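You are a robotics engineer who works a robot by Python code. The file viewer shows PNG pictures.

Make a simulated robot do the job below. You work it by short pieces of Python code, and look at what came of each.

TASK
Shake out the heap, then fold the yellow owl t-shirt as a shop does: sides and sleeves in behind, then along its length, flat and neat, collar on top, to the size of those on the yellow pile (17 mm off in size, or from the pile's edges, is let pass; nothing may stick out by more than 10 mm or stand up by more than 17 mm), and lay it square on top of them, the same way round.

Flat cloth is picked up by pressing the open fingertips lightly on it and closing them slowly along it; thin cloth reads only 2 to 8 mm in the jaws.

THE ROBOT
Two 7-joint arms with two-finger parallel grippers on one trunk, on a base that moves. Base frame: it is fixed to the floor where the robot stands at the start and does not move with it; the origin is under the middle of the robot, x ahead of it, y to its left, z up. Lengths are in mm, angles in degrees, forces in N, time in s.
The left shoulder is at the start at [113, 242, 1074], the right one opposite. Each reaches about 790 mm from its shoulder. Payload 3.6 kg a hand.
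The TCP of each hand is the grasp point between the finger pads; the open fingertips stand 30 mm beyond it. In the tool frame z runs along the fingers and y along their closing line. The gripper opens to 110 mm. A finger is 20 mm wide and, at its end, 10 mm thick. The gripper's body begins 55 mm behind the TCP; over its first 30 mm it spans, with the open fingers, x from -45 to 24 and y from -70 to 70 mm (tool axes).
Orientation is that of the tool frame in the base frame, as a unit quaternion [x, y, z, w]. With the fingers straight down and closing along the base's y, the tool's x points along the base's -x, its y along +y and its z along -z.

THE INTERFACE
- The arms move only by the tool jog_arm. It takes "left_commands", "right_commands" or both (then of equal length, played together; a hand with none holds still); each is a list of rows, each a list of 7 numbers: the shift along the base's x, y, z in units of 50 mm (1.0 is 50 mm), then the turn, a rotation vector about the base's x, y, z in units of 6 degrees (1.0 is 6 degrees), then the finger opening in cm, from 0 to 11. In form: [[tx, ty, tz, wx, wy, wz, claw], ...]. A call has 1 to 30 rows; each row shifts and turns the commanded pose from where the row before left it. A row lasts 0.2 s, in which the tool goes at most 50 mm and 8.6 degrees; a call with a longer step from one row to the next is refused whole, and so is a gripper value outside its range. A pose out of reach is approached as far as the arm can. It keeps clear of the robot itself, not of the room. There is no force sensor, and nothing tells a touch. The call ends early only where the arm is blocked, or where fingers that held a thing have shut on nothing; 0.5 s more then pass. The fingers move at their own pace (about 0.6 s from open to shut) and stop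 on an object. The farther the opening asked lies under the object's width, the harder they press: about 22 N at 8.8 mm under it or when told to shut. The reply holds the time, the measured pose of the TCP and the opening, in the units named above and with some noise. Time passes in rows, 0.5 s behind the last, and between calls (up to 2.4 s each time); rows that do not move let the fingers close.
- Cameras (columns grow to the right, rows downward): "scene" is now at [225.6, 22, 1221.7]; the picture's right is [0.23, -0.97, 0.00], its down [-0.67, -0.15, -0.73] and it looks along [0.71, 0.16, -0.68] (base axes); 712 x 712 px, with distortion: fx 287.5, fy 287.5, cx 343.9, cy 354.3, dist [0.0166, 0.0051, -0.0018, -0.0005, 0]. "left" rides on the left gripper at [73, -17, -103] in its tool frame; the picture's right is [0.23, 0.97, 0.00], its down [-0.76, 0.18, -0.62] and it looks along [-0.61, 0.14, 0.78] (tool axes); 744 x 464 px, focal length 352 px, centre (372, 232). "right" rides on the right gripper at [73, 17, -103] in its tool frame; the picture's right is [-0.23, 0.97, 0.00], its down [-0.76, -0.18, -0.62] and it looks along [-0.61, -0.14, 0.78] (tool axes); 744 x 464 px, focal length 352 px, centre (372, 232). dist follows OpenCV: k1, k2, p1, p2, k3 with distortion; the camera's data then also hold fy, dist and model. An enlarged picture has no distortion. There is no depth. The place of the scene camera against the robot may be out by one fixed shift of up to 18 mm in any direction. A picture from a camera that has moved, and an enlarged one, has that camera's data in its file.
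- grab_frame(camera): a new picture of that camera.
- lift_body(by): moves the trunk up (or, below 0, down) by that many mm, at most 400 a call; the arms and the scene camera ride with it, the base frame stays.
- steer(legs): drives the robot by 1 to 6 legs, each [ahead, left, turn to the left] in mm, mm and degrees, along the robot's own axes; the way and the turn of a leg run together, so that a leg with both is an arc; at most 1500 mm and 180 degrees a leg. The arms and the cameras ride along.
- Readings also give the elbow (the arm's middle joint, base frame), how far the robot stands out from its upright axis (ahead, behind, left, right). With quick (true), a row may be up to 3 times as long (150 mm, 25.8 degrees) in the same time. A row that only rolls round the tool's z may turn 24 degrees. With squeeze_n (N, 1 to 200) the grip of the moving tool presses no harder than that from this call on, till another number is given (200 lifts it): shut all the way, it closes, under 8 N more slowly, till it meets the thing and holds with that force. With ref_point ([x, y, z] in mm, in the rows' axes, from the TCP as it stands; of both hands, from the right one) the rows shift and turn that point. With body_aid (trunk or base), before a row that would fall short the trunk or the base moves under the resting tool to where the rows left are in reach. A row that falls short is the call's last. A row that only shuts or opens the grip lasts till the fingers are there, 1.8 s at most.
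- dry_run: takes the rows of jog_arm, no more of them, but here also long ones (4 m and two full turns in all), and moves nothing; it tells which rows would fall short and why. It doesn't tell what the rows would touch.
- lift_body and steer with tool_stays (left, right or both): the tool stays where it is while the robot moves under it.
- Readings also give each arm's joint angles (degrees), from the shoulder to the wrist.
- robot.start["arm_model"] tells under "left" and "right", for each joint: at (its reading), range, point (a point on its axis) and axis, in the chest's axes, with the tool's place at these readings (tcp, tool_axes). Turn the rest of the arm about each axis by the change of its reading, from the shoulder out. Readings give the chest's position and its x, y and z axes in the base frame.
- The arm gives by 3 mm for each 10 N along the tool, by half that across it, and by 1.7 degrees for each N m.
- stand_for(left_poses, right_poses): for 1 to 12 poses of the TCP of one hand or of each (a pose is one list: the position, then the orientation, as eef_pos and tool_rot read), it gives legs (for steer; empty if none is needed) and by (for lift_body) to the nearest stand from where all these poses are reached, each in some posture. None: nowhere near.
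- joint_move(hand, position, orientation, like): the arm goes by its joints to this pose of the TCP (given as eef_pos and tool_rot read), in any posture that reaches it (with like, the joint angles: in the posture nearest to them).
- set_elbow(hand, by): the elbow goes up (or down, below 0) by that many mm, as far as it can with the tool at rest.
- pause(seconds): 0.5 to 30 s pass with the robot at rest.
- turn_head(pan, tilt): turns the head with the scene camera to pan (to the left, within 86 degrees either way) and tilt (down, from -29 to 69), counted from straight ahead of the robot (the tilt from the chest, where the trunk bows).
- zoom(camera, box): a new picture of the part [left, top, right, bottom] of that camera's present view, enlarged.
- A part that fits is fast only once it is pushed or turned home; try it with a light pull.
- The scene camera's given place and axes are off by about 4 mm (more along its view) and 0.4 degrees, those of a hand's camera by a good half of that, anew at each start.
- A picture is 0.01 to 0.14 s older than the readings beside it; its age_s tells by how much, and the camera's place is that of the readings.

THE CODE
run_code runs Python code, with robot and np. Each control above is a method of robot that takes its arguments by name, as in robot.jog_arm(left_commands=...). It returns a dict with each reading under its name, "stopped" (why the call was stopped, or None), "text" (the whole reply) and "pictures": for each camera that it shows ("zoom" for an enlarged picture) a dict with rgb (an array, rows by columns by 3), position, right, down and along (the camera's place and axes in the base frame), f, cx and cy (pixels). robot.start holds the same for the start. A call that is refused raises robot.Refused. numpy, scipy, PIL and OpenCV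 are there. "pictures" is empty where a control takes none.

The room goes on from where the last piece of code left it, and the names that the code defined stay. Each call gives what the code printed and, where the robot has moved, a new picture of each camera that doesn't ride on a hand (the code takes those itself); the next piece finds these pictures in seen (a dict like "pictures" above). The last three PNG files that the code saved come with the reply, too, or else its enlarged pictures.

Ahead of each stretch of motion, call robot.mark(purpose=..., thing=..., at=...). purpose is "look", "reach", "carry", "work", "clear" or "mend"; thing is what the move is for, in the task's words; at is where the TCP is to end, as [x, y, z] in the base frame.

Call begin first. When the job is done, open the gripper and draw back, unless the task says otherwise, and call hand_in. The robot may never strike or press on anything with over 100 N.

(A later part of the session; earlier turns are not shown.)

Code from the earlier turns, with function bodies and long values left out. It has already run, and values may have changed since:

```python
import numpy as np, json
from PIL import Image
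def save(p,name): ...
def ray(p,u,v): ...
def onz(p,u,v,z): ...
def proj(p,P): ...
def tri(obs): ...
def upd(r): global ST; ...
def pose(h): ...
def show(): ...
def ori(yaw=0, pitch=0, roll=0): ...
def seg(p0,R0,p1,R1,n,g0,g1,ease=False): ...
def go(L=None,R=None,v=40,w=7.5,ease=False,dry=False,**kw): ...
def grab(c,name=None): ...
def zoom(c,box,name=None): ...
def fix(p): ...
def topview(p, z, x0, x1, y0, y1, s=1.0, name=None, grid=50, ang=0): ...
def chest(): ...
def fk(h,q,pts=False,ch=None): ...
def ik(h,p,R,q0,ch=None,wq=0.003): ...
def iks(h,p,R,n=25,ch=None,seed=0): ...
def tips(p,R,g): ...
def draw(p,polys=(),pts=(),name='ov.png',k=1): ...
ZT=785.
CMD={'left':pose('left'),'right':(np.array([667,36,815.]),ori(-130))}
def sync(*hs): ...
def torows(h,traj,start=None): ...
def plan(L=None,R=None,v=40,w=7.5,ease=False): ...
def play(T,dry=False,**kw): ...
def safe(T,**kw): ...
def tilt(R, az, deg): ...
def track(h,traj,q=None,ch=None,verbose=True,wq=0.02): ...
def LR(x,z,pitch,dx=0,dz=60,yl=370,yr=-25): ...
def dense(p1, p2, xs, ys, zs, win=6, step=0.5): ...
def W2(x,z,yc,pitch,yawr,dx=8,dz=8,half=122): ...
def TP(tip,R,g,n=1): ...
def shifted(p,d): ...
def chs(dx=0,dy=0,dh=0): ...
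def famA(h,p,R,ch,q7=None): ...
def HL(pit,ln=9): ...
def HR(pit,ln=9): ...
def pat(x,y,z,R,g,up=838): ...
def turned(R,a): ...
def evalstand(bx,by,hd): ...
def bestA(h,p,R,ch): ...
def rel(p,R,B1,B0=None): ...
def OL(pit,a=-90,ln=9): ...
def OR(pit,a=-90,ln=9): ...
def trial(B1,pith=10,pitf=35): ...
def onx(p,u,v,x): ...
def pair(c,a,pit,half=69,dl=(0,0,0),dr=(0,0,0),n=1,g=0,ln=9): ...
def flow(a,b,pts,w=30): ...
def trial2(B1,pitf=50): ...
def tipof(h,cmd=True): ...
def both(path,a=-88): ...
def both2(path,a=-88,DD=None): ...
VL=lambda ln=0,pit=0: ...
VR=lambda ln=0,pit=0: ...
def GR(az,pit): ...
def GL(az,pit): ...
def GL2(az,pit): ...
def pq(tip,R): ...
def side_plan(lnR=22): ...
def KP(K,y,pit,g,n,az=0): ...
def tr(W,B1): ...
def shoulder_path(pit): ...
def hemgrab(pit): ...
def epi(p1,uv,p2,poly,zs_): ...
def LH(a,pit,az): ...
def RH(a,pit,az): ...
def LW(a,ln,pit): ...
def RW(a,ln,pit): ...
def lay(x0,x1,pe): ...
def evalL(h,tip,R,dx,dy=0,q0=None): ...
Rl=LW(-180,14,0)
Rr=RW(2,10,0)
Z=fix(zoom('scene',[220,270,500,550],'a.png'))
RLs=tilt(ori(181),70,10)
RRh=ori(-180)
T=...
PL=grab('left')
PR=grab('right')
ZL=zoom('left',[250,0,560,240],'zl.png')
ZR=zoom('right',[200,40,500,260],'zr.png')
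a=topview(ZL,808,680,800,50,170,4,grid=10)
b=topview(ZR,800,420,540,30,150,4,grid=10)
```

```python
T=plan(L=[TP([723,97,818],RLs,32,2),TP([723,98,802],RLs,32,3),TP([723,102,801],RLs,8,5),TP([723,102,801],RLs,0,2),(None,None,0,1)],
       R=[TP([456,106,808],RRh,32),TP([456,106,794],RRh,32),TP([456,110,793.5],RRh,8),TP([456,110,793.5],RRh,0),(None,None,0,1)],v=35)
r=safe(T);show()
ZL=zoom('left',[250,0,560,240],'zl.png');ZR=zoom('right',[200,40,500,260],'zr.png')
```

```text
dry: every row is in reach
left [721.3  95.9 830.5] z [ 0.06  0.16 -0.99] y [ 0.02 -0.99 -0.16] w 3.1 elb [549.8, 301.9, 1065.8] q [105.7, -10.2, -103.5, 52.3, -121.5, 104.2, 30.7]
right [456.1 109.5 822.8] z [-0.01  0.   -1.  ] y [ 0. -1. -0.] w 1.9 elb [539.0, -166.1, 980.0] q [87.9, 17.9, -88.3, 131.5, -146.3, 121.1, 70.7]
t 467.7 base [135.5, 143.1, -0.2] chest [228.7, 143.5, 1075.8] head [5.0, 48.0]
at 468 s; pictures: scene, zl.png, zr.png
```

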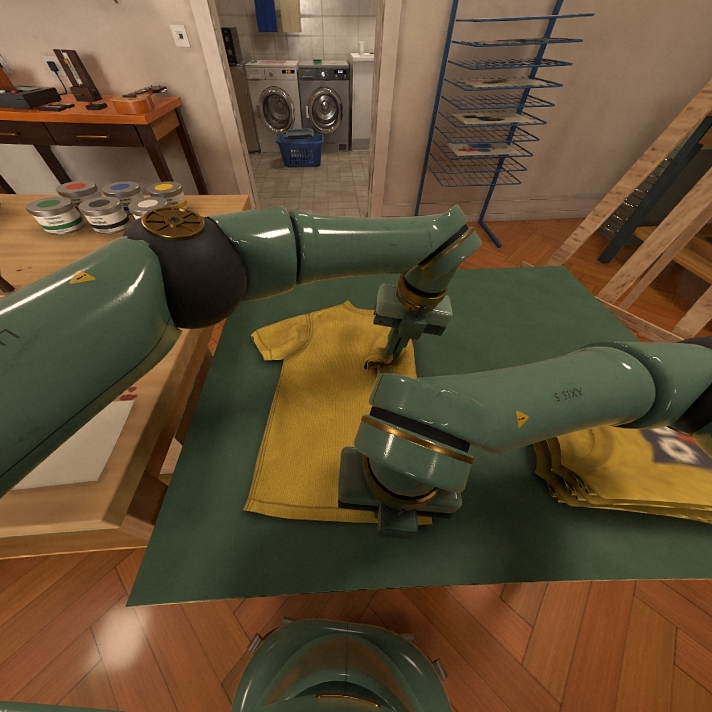

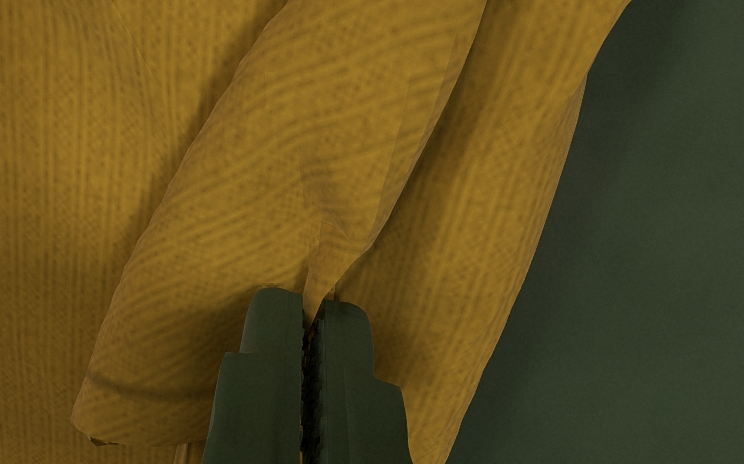

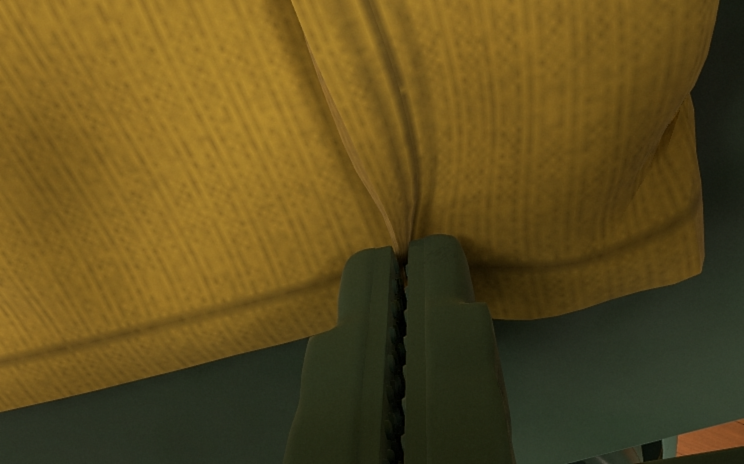

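```python
robot.mark(purpose='work',thing='right sleeve and side: fold in flat',at=[762,194,828])
Lw=[TP([730,122,835],tilt(ori(172),70,4),0,3),TP([744,165,836],tilt(ori(152),-110,8),0,3),TP([757,190,802],tilt(ori(138),-120,18),0,4)]
Rw=[TP([456,113,802],tilt(ori(-180),-90,4),0),TP([455,117,800],tilt(ori(-180),-90,12),0),TP([455,116,795],tilt(ori(-180),-90,18),0)]
r=safe(plan(L=Lw,R=Rw,v=30));show()
PL=grab('left');PR=grab('right')
Image.fromarray(np.vstack([PL['rgb'],PR['rgb']])).save('hands.png')
Z2=fix(zoom('scene',[320,280,440,400],'b.png'))
```

```text
dry: every row is in reach
left [762.1 197.4 830.1] z [-0.16 -0.27 -0.95] y [-0.65 -0.7   0.3 ] w 3.1 elb [558.1, 417.0, 1044.1] q [100.6, 11.2, -93.6, 52.7, -102.3, 96.3, -32.2]
right [454.6 125.2 823.1] z [-0.   -0.31 -0.95] y [-0.   -0.95  0.31] w 1.9 elb [556.1, -85.9, 1025.9] q [97.5, 3.0, -97.6, 118.6, -138.9, 129.2, 70.8]
t 470.5 base [135.5, 143.1, -0.2] chest [228.4, 143.7, 1076.8] head [5.0, 48.0]
at 470 s; pictures: scene, hands.png, b.png
```

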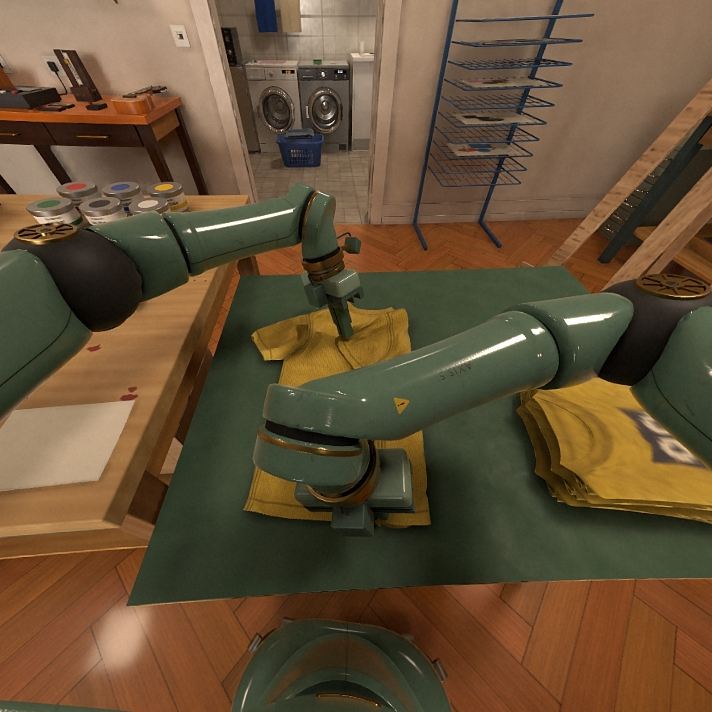

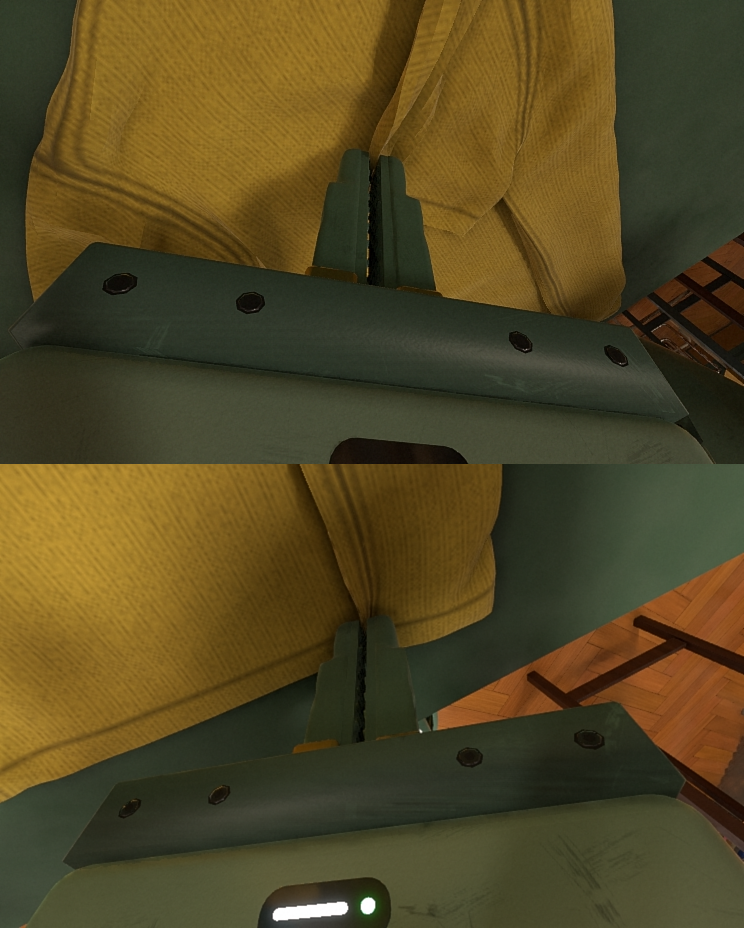

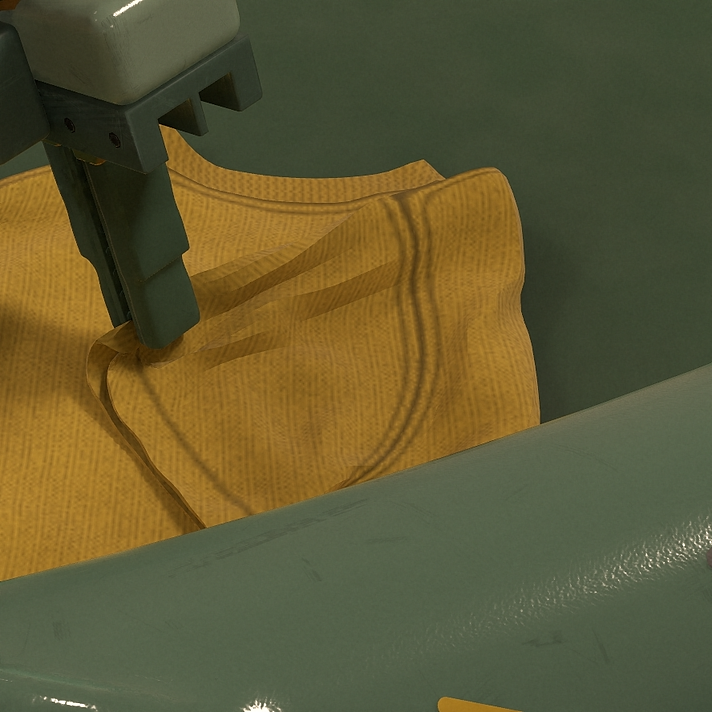

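```python
print([onz(Z2,*q,800).round(0)[:2] for q in[(521,250),(524,310),(540,410),(425,162),(163,126),(88,365)]])
robot.mark(purpose='clear',thing='right sleeve and side',at=[765,215,860])
Rl,Rr=CMD['left'][1],CMD['right'][1]
Lw=[TP([757,190,797],Rl,0,1),TP([759,192,796],Rl,16,2),TP([767,201,803],Rl,18,2),TP([765,215,835],tilt(ori(138),-120,12),24,2)]
Rw=[TP([455,116,794],Rr,0),TP([455,119,795],Rr,16),TP([455,133,800],tilt(ori(-180),-90,12),18),TP([453,160,830],tilt(ori(-180),-90,6),26)]
r=safe(plan(L=Lw,R=Rw,v=35))
robot.mark(purpose='reach',thing='left side and sleeve of the t-shirt',at=[450,285,812])
RLb=tilt(ori(140),-130,6);RRb=tilt(ori(-180),-90,5)
T=plan(L=[TP([758,366,840],RLb,34)],R=[TP([452,285,830],RRb,34)],v=38)
r=safe(T);show()
PL=grab('left');PR=grab('right')
Image.fromarray(np.vstack([PL['rgb'],PR['rgb']])).save('hands.png')
a=topview(PL,786,690,820,310,430,4,grid=10);b=topview(PR,788,390,520,230,350,4,grid=10)
Image.fromarray(np.hstack([a,b])).save('t2.png')
Z=fix(zoom('scene',[240,270,440,470],'a.png'))
```

```text
[array([818.,  56.]), array([787.,  57.]), array([740.,  55.]), array([864.,  88.]), array([878., 188.]), array([748., 203.])]
dry: every row is in reach
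dry: every row is in reach
left [760.2 368.  870.1] z [-0.07 -0.08 -0.99] y [-0.64 -0.76  0.11] w 34.1 elb [525.2, 528.9, 1090.1] q [110.3, 32.6, -101.6, 69.7, -108.0, 100.9, -36.0]
right [451.8 286.9 858.9] z [-0.01 -0.09 -1.  ] y [-0.   -1.    0.09] w 34.7 elb [532.2, 26.0, 1032.8] q [97.4, -18.0, -89.1, 94.2, -137.1, 122.0, 70.1]
t 474.1 base [135.5, 143.1, -0.2] chest [228.4, 143.9, 1076.8] head [5.0, 48.0]
at 474 s; pictures: scene, hands.png, t2.png, a.png
```

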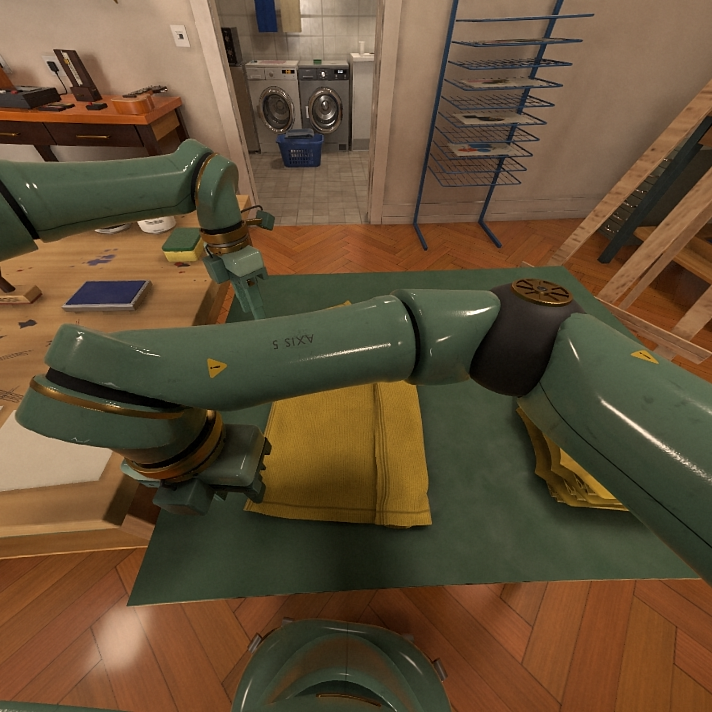

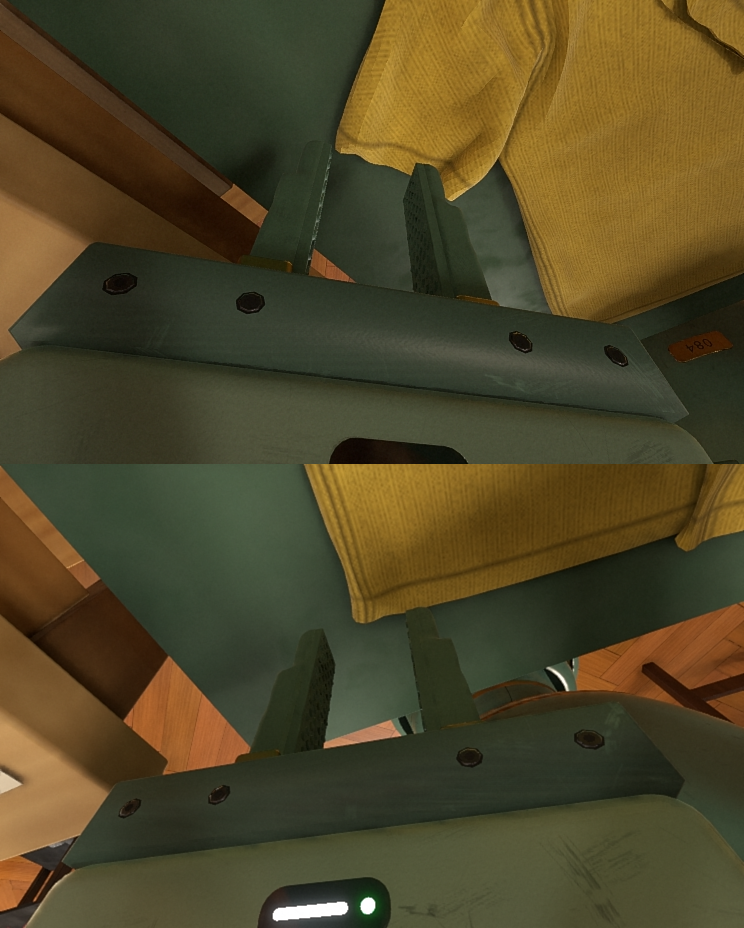

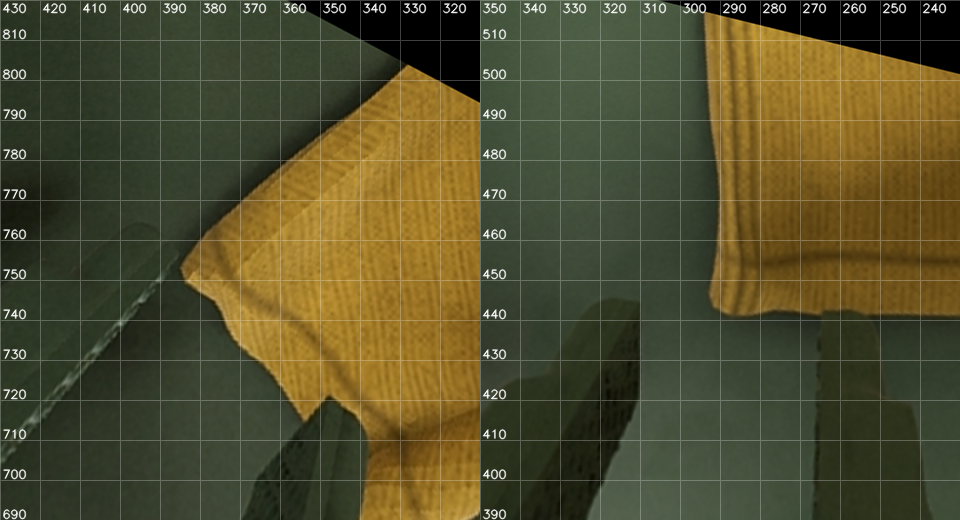

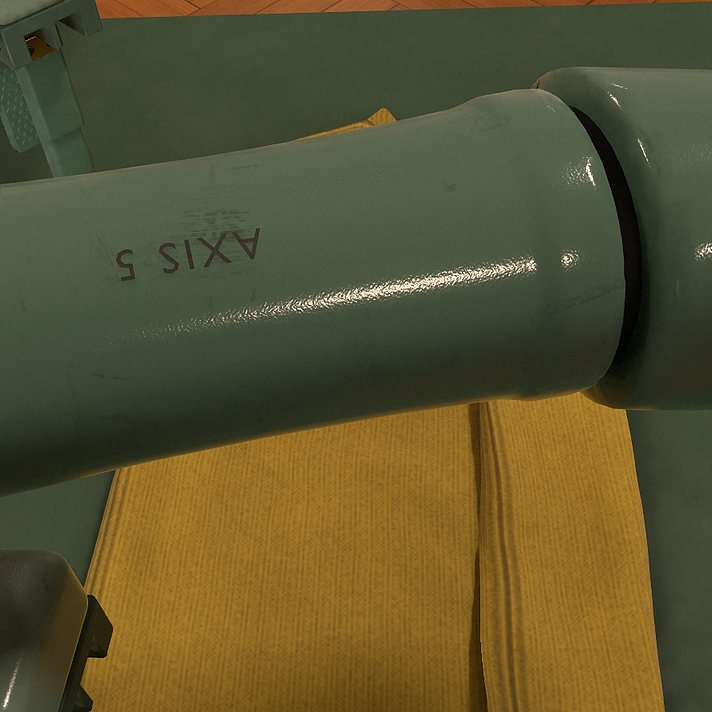

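```python
RLb=tilt(ori(133),-137,6)
n=np.array([np.cos(np.radians(43)),np.sin(np.radians(43)),0]);E=np.array([764,376,0.])
def at(d,z): q=E-d*n;q[2]=z;return q
T=plan(L=[TP(at(3,800),RLb,30,2),TP(at(3,781.5),RLb,30,3),TP(at(12,780.5),RLb,10,5),TP(at(12,780.5),RLb,0,2),(None,None,0,1)],
       R=[TP([453,289,803],RRb,32),TP([453,289,783],RRb,32),TP([453,281,782],RRb,10),TP([453,281,782],RRb,0),(None,None,0,1)],v=35)
r=safe(T);show();print(tipof('left'),tipof('right'))
ZL=zoom('left',[250,0,560,240],'zl.png');ZR=zoom('right',[200,40,500,260],'zr.png')
Rw=[TP([453,267,808],tilt(ori(-180),-90,4),0,3),TP([453,225,830],tilt(ori(-180),90,3),0,3),TP([453,188,817],tilt(ori(-180),90,15),0,3),TP([453,169,796],tilt(ori(-180),90,25),0,3)]
Lw=[TP([757,340,838],tilt(ori(150),-120,5),0),TP([757,252,890],tilt(ori(180),90,2),0),TP([757,162,864],tilt(ori(206),90,9),0),TP([757,117,812],tilt(ori(222),90,15),0)]
Tf=plan(L=Lw,R=Rw,v=30);print(len(Tf['left']));play(Tf,dry=True)
```

```text
dry: every row is in reach
left [757.1 369.  812.3] z [-0.08 -0.07 -0.99] y [-0.73 -0.68  0.1 ] w 2.5 elb [527.1, 526.1, 1060.1] q [104.3, 31.9, -102.2, 68.5, -108.6, 94.6, -40.5]
right [452.9 283.7 813.1] z [-0.01 -0.09 -1.  ] y [ 0.   -1.    0.09] w 2.5 elb [528.0, 19.9, 1000.1] q [91.5, -16.8, -93.1, 93.6, -141.1, 118.5, 70.5]
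t 477.7 base [135.5, 143.1, -0.2] chest [227.9, 143.7, 1076.4] head [5.0, 48.0]
[755.22375558 367.81601968 780.5       ] [453. 281. 782.]
15
dry: left hand would fall short: row 15 (row 15: joint 2 at its end (1 is at the shoulder); short by 8.0 mm and 2.0 degrees; the last pose is in reach with the trunk moved by -150.0 mm; with body_aid the robot looks for a place from which the rows are in reach)
at 478 s; pictures: scene, zl.png, zr.png
```

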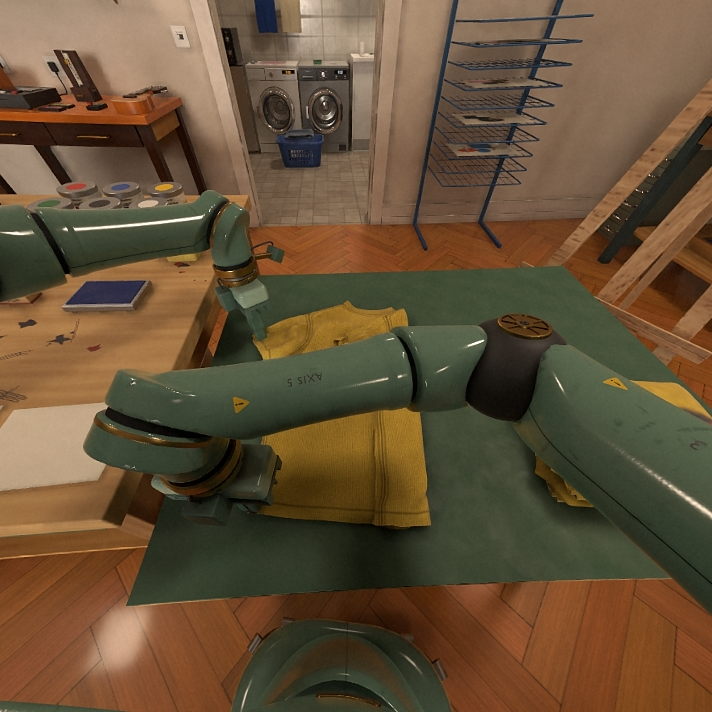

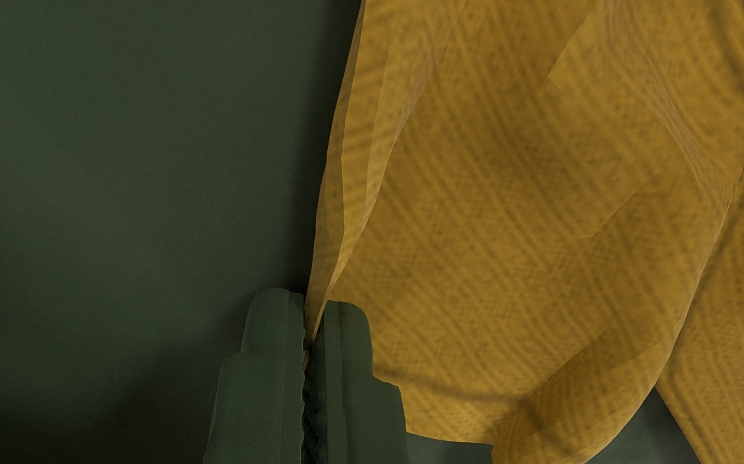

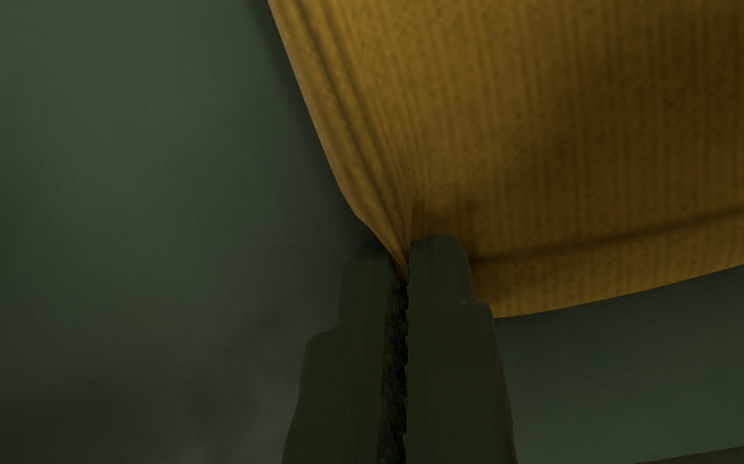

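```python
Lw=[TP([757,340,838],tilt(ori(150),-120,5),0),TP([757,252,890],tilt(ori(180),90,2),0),TP([757,162,864],tilt(ori(204),75,8),0),TP([757,117,812],tilt(ori(220),72,13),0)]
Tf=plan(L=Lw,R=Rw,v=30)
robot.mark(purpose='work',thing='left side and sleeve: fold in',at=[755,111,841])
r=safe(Tf);show()
PL=grab('left');PR=grab('right')
Image.fromarray(np.vstack([PL['rgb'],PR['rgb']])).save('hands.png')
Z=fix(zoom('scene',[220,270,500,550],'a.png'))
topview(Z,ZT+12,400,920,0,330,2,'top.png',grid=25)
```

```text
dry: every row is in reach
left [754.6 109.9 841.5] z [ 0.07  0.21 -0.98] y [ 0.65 -0.75 -0.11] w 2.5 elb [541.0, 277.0, 1063.0] q [105.0, -15.0, -103.1, 37.5, -125.0, 108.0, 58.2]
right [453.6 156.  822.6] z [-0.01  0.43 -0.9 ] y [ 0.   -0.9  -0.43] w 2.5 elb [503.0, -201.1, 923.0] q [74.3, 24.5, -80.6, 135.8, -149.6, 98.8, 74.6]
t 481.2 base [135.5, 143.1, -0.2] chest [228.6, 144.0, 1076.4] head [5.0, 48.0]
at 481 s; pictures: scene, hands.png, a.png, top.png
```

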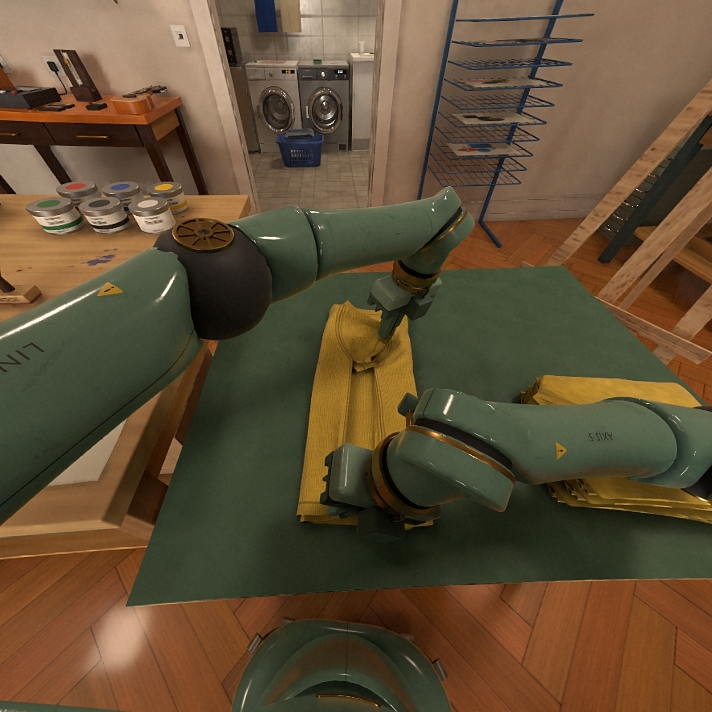

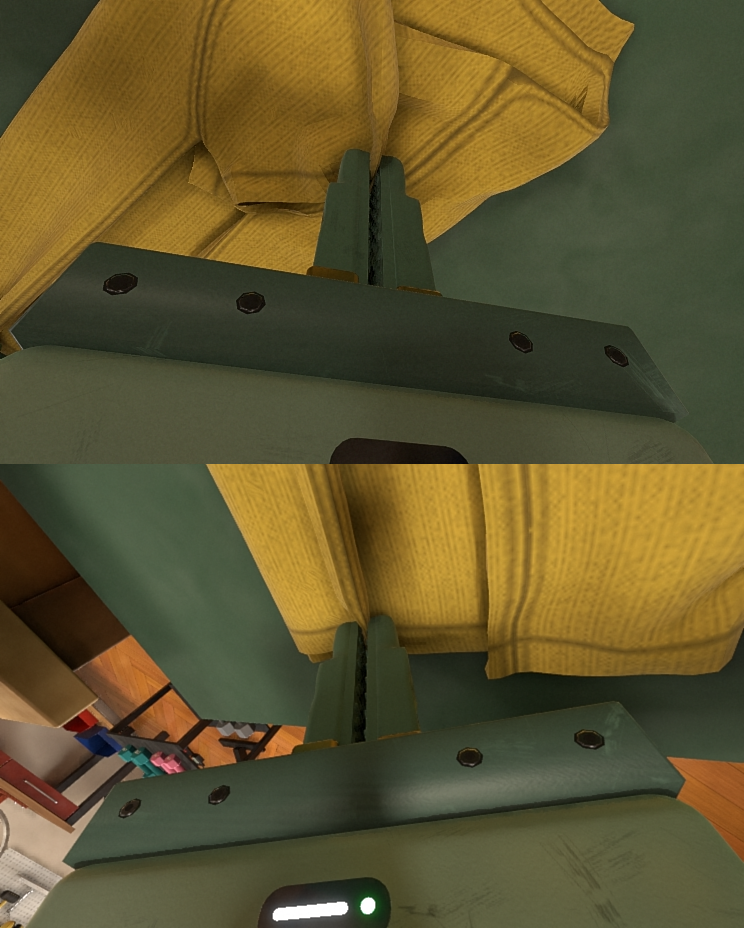

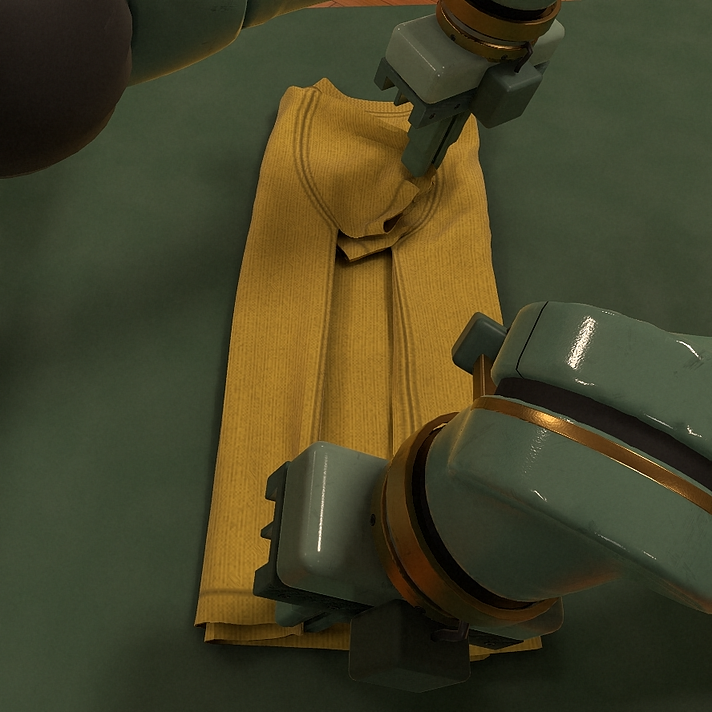

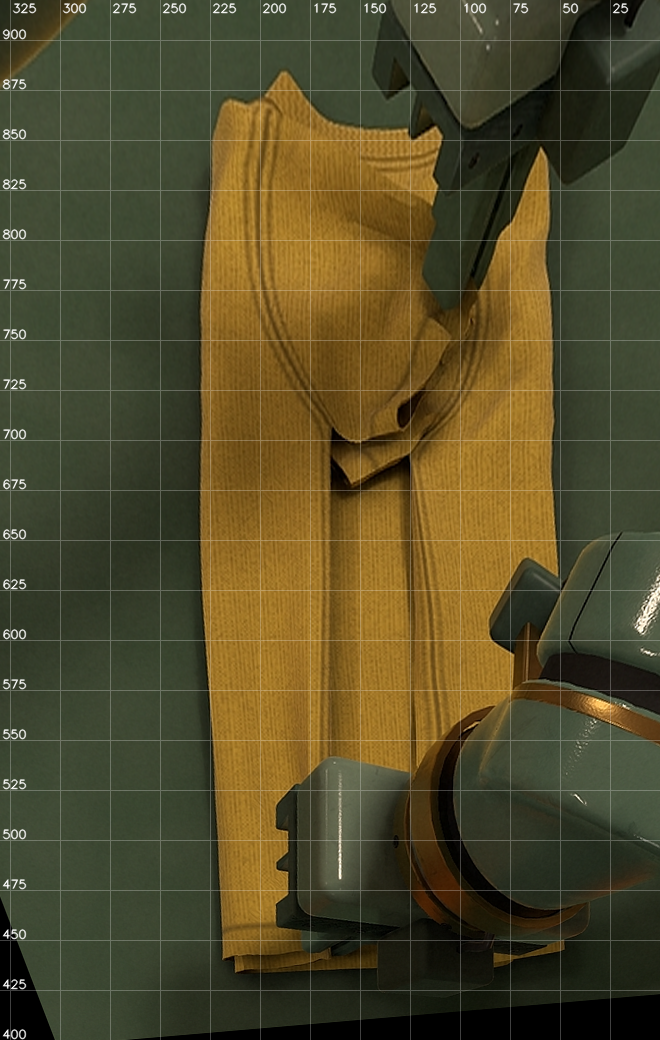

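```python
Z2=fix(zoom('scene',[312,290,412,390],'b.png'));ZL=zoom('left',[150,0,520,240],'zl.png');ZLs=shifted(ZL,np.array([2,-8,4.]))
```

```text
at 481 s; pictures: b.png, zl.png
```

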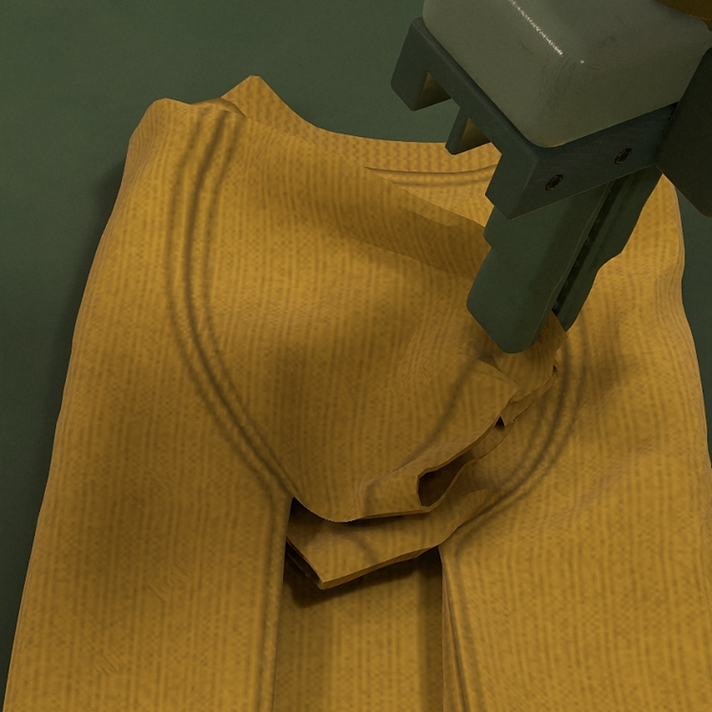

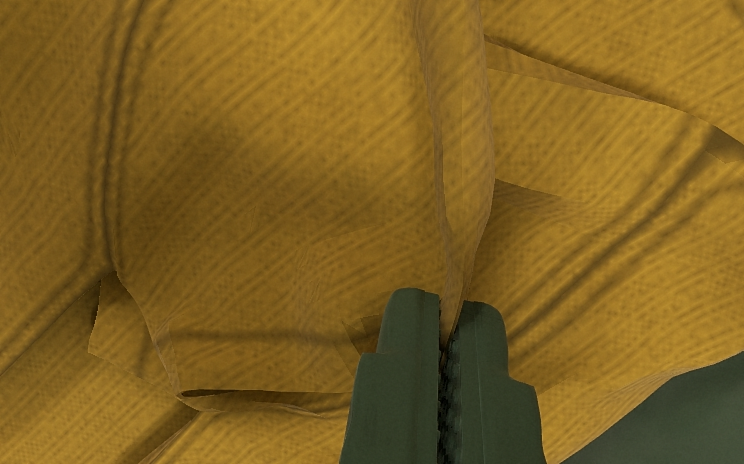

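```python
robot.mark(purpose='clear',thing='left side and sleeve',at=[700,230,900])
Rl=CMD['left'][1];Rr=CMD['right'][1]
Lw=[TP([760,114,802],Rl,0,2),TP([762,112,801],Rl,16,2),TP([768,105,810],tilt(ori(220),65,13),18,2),TP([760,120,850],tilt(ori(220),60,8),24,2),TP([690,235,880],tilt(ori(235),-90,6),34,3)]
Rw=[TP([448,169,795],Rr,0),TP([448,168,796],Rr,16),TP([449,153,801],tilt(ori(-180),90,20),16),TP([465,125,845],tilt(ori(-170),90,10),26),TP([520,30,880],tilt(ori(-130),90,8),34)]
r=safe(plan(L=Lw,R=Rw,v=38));show()
Z2=fix(zoom('scene',[312,290,422,400],'b.png'));PL=grab('left');PR=grab('right')
Image.fromarray(np.vstack([PL['rgb'],PR['rgb']])).save('hands.png')
Z=fix(zoom('scene',[220,270,500,550]))
topview(Z,ZT+12,400,920,0,330,2,'top.png',grid=25)
```

```text
dry: every row is in reach
left [689.9 238.2 909.6] z [-0.   -0.11 -0.99] y [ 0.81 -0.58  0.06] w 33.8 elb [538.0, 504.0, 1076.0] q [105.9, 27.6, -85.7, 91.5, -121.3, 108.1, 84.0]
right [521.   25.6 909.2] z [-0.01  0.13 -0.99] y [ 0.76 -0.64 -0.09] w 33.8 elb [497.2, -287.0, 1067.2] q [103.4, 42.2, -82.0, 133.1, -120.2, 107.0, 7.0]
t 485.2 base [135.5, 143.1, -0.2] chest [228.6, 143.9, 1075.9] head [5.0, 48.0]
at 485 s; pictures: scene, b.png, hands.png, top.png
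```

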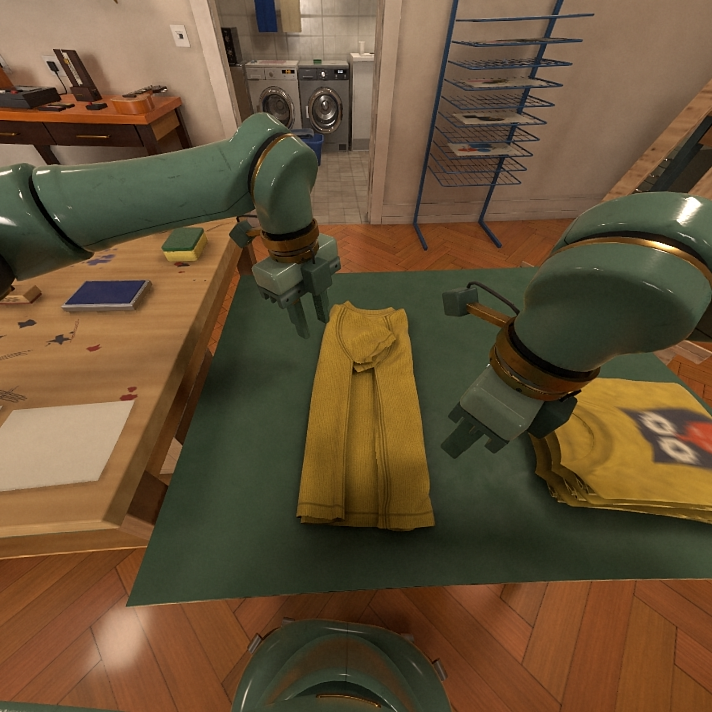

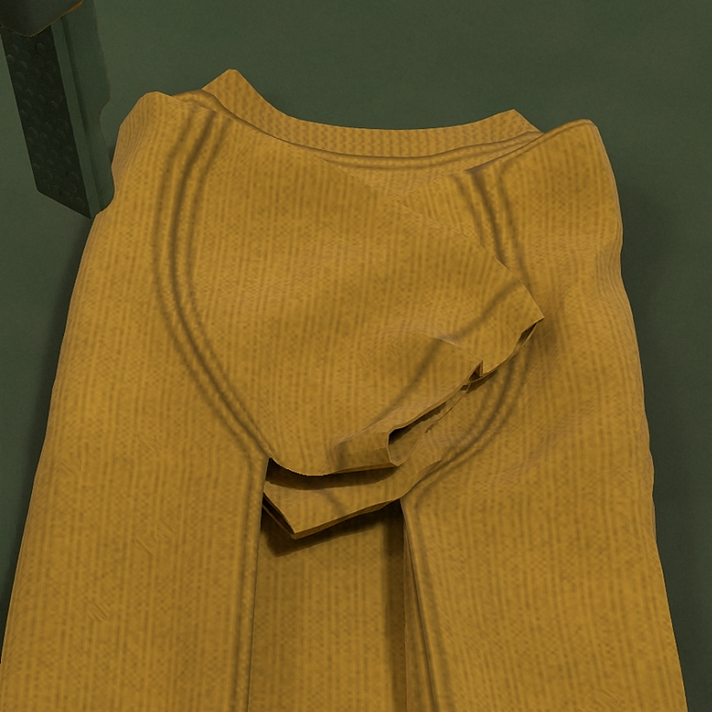

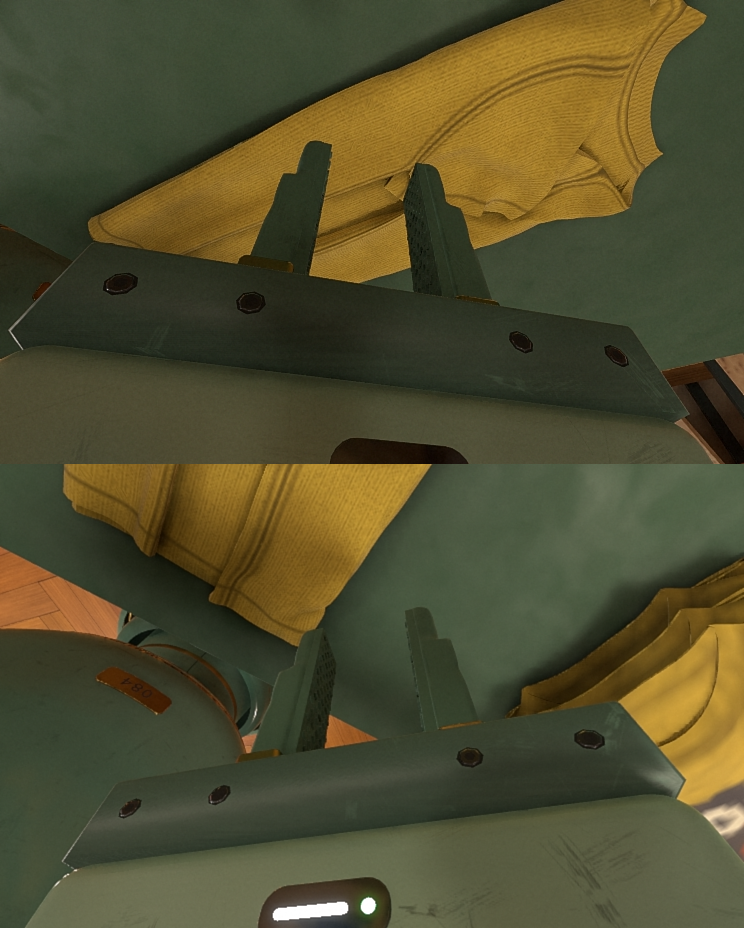

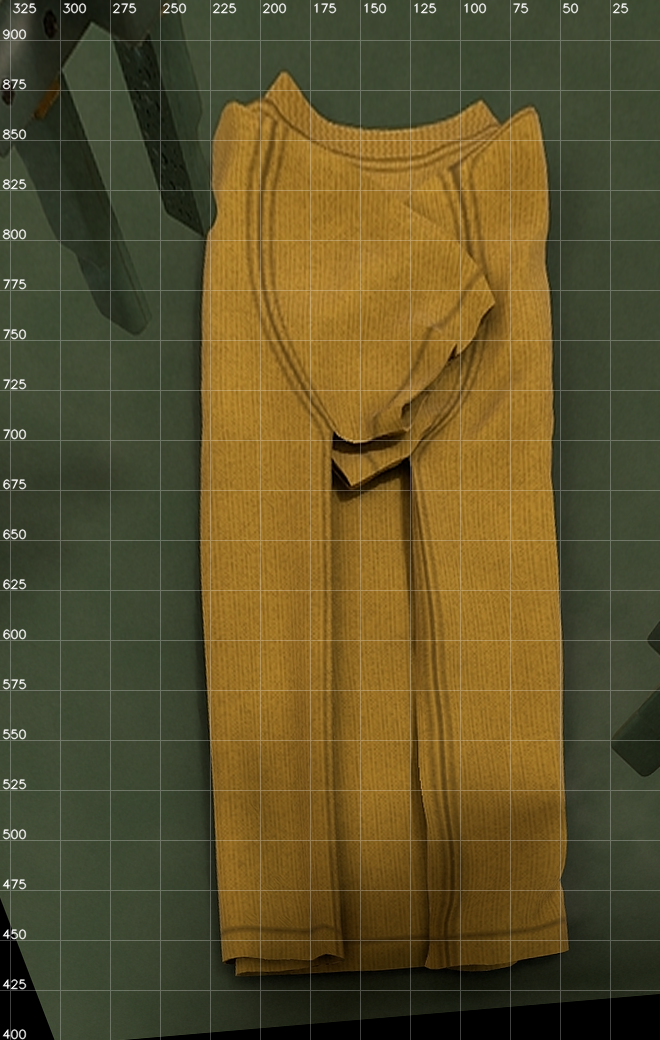

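```python
ZL=zoom('left',[400,0,744,230],'zl.png');ZLs=shifted(ZL,np.array([2,-8,4.]))
ZR=zoom('right',[50,0,360,200],'zr.png')
Z3=fix(zoom('scene',[290,440,440,590],'c.png'))
```

```text
at 485 s; pictures: zl.png, zr.png, c.png
```

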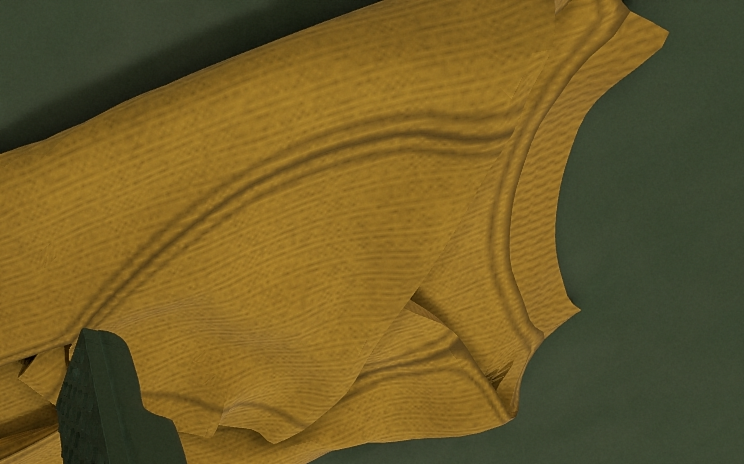

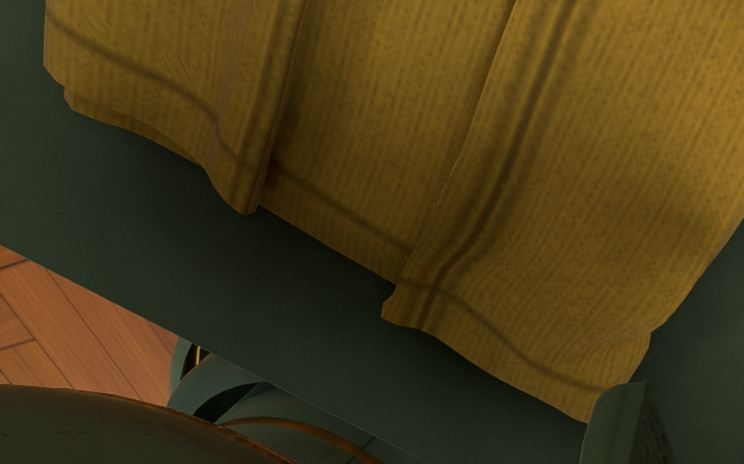

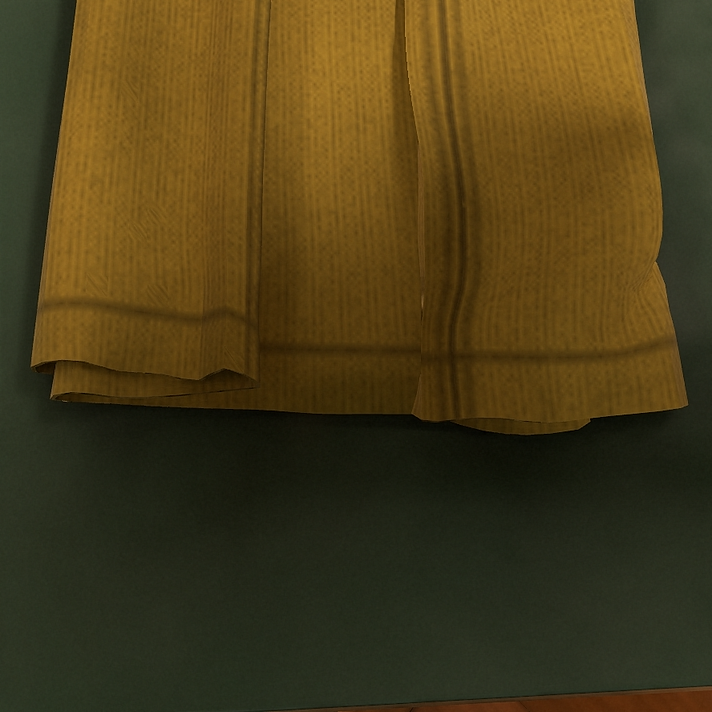

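```python
for n,a,b in[('L tip',(669,34),(231,69)),('R tip',(580,309),(513,109)),('R sh corner',(514,418),(590,121)),('L armhole top',(514,133),(208,110)),('cuff corner',(276,442),(544,318)),('R armhole top',(458,342),(470,168))]:
    print(n,tri([(ZLs,*a),(Z2,*b)]))
for n,a,b in[('L flap corner',(250,213),(257,386)),('R flap corner',(382,317),(412,415)),('L crease outer',(45,66),(31,366)),('L crease inner',(72,109),(51,399)),('R crease',(590,424),(688,406))]:
    print(n,tri([(ZR,*a),(Z3,*b)]))
zp=fix(zoom('scene',[500,360,712,540],'a.png'))
topview(zp,842,450,700,-350,-70,3,'t2.png',grid=20)
```

```text
L tip (array([881.3, 188.4, 796.8]), [1.5, 1.5])
R tip (array([880. ,  88.2, 786.7]), [1.6, 1.6])
R sh corner (array([847.1,  66.3, 809.9]), [1.1, 1.1])
L armhole top (array([829.5, 191.7, 820.6]), [0.6, 0.6])
cuff corner (array([761.8,  83.3, 801.7]), [0.9, 0.9])
R armhole top (array([829.6, 105.3, 801.3]), [1.4, 1.4])
L flap corner (array([439.9, 158.1, 795.2]), [0.0, 0.0])
R flap corner (array([436.4, 116.7, 795.7]), [0.6, 0.6])
L crease outer (array([439.7, 218.3, 790.9]), [1.3, 1.3])
L crease inner (array([432.5, 211.3, 789.7]), [1.6, 1.6])
R crease (array([445.4,  47.6, 795.7]), [2.5, 2.5])
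at 485 s; pictures: a.png, t2.png
```

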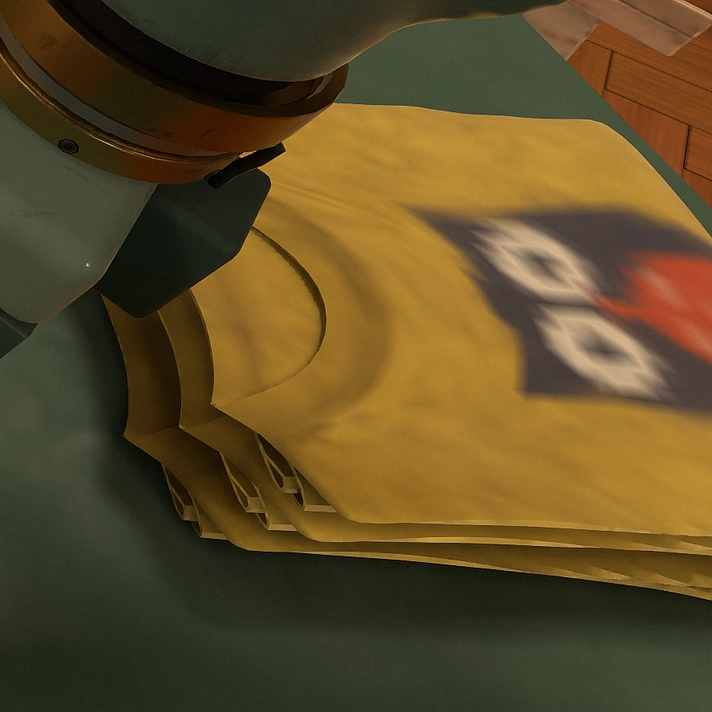

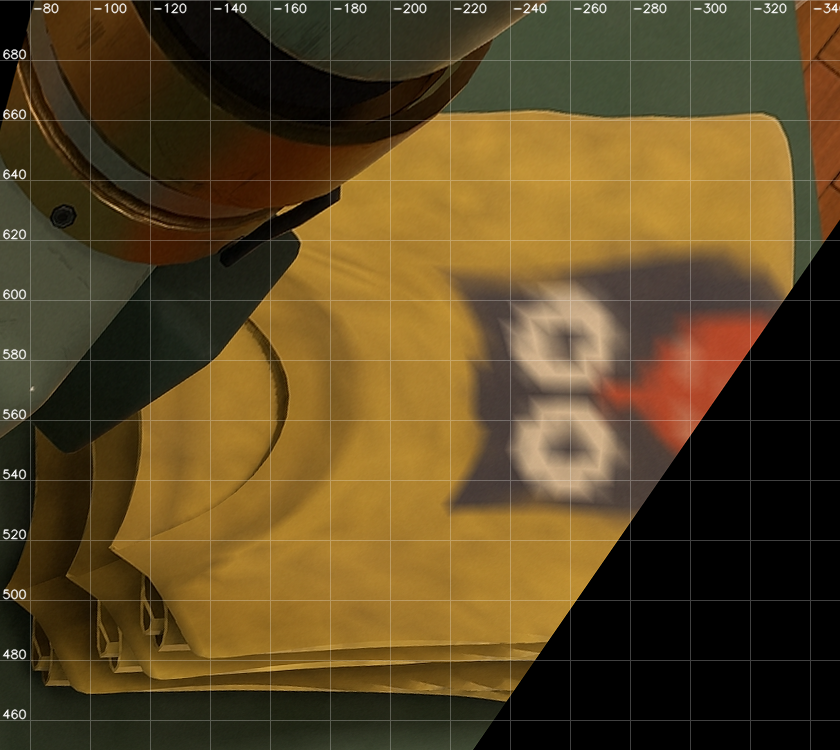

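```python
robot.mark(purpose='work',thing='shoulder folds: press flat',at=[812,208,816])
Rl=HL(0,9);Rr=HR(0,9)
T=plan(L=[TP([790,208,850],Rl,30),TP([810,206,832],Rl,30,2),TP([810,208,800],Rl,30,3),TP([810,211,786],Rl,30,2),TP([810,211,786],Rl,30,3),TP([806,210,840],Rl,30,2),TP([760,225,875],Rl,34,2)],
       R=[TP([790,70,850],Rr,30),TP([815,72,832],Rr,30),TP([815,71,803],Rr,30),TP([815,70,790],Rr,30),TP([815,70,790],Rr,30),TP([810,70,840],Rr,30),TP([760,50,875],Rr,34)],v=45)
r=safe(T);show()
Z2=fix(zoom('scene',[312,290,422,400],'b.png'));PL=grab('left');PR=grab('right')
Image.fromarray(np.vstack([PL['rgb'],PR['rgb']])).save('hands.png')
ZL=zoom('left',[330,0,644,200],'zl.png');ZLs=shifted(ZL,np.array([2,-8,4.]))
```

```text
dry: every row is in reach
left [759.8 229.7 904.4] z [ 0.   -0.16 -0.99] y [ 1.   -0.01  0.  ] w 33.5 elb [552.1, 460.9, 1066.0] q [103.6, 19.4, -82.7, 69.6, -122.3, 107.3, 105.7]
right [760.6  44.6 903.9] z [ 0.01  0.15 -0.99] y [ 1.   -0.    0.01] w 34.1 elb [548.1, -183.1, 1093.0] q [109.9, 21.0, -93.9, 70.3, -110.1, 99.1, -71.5]
t 489.8 base [135.5, 143.1, -0.2] chest [228.8, 143.9, 1075.8] head [5.0, 48.0]
at 490 s; pictures: scene, b.png, hands.png, zl.png
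```

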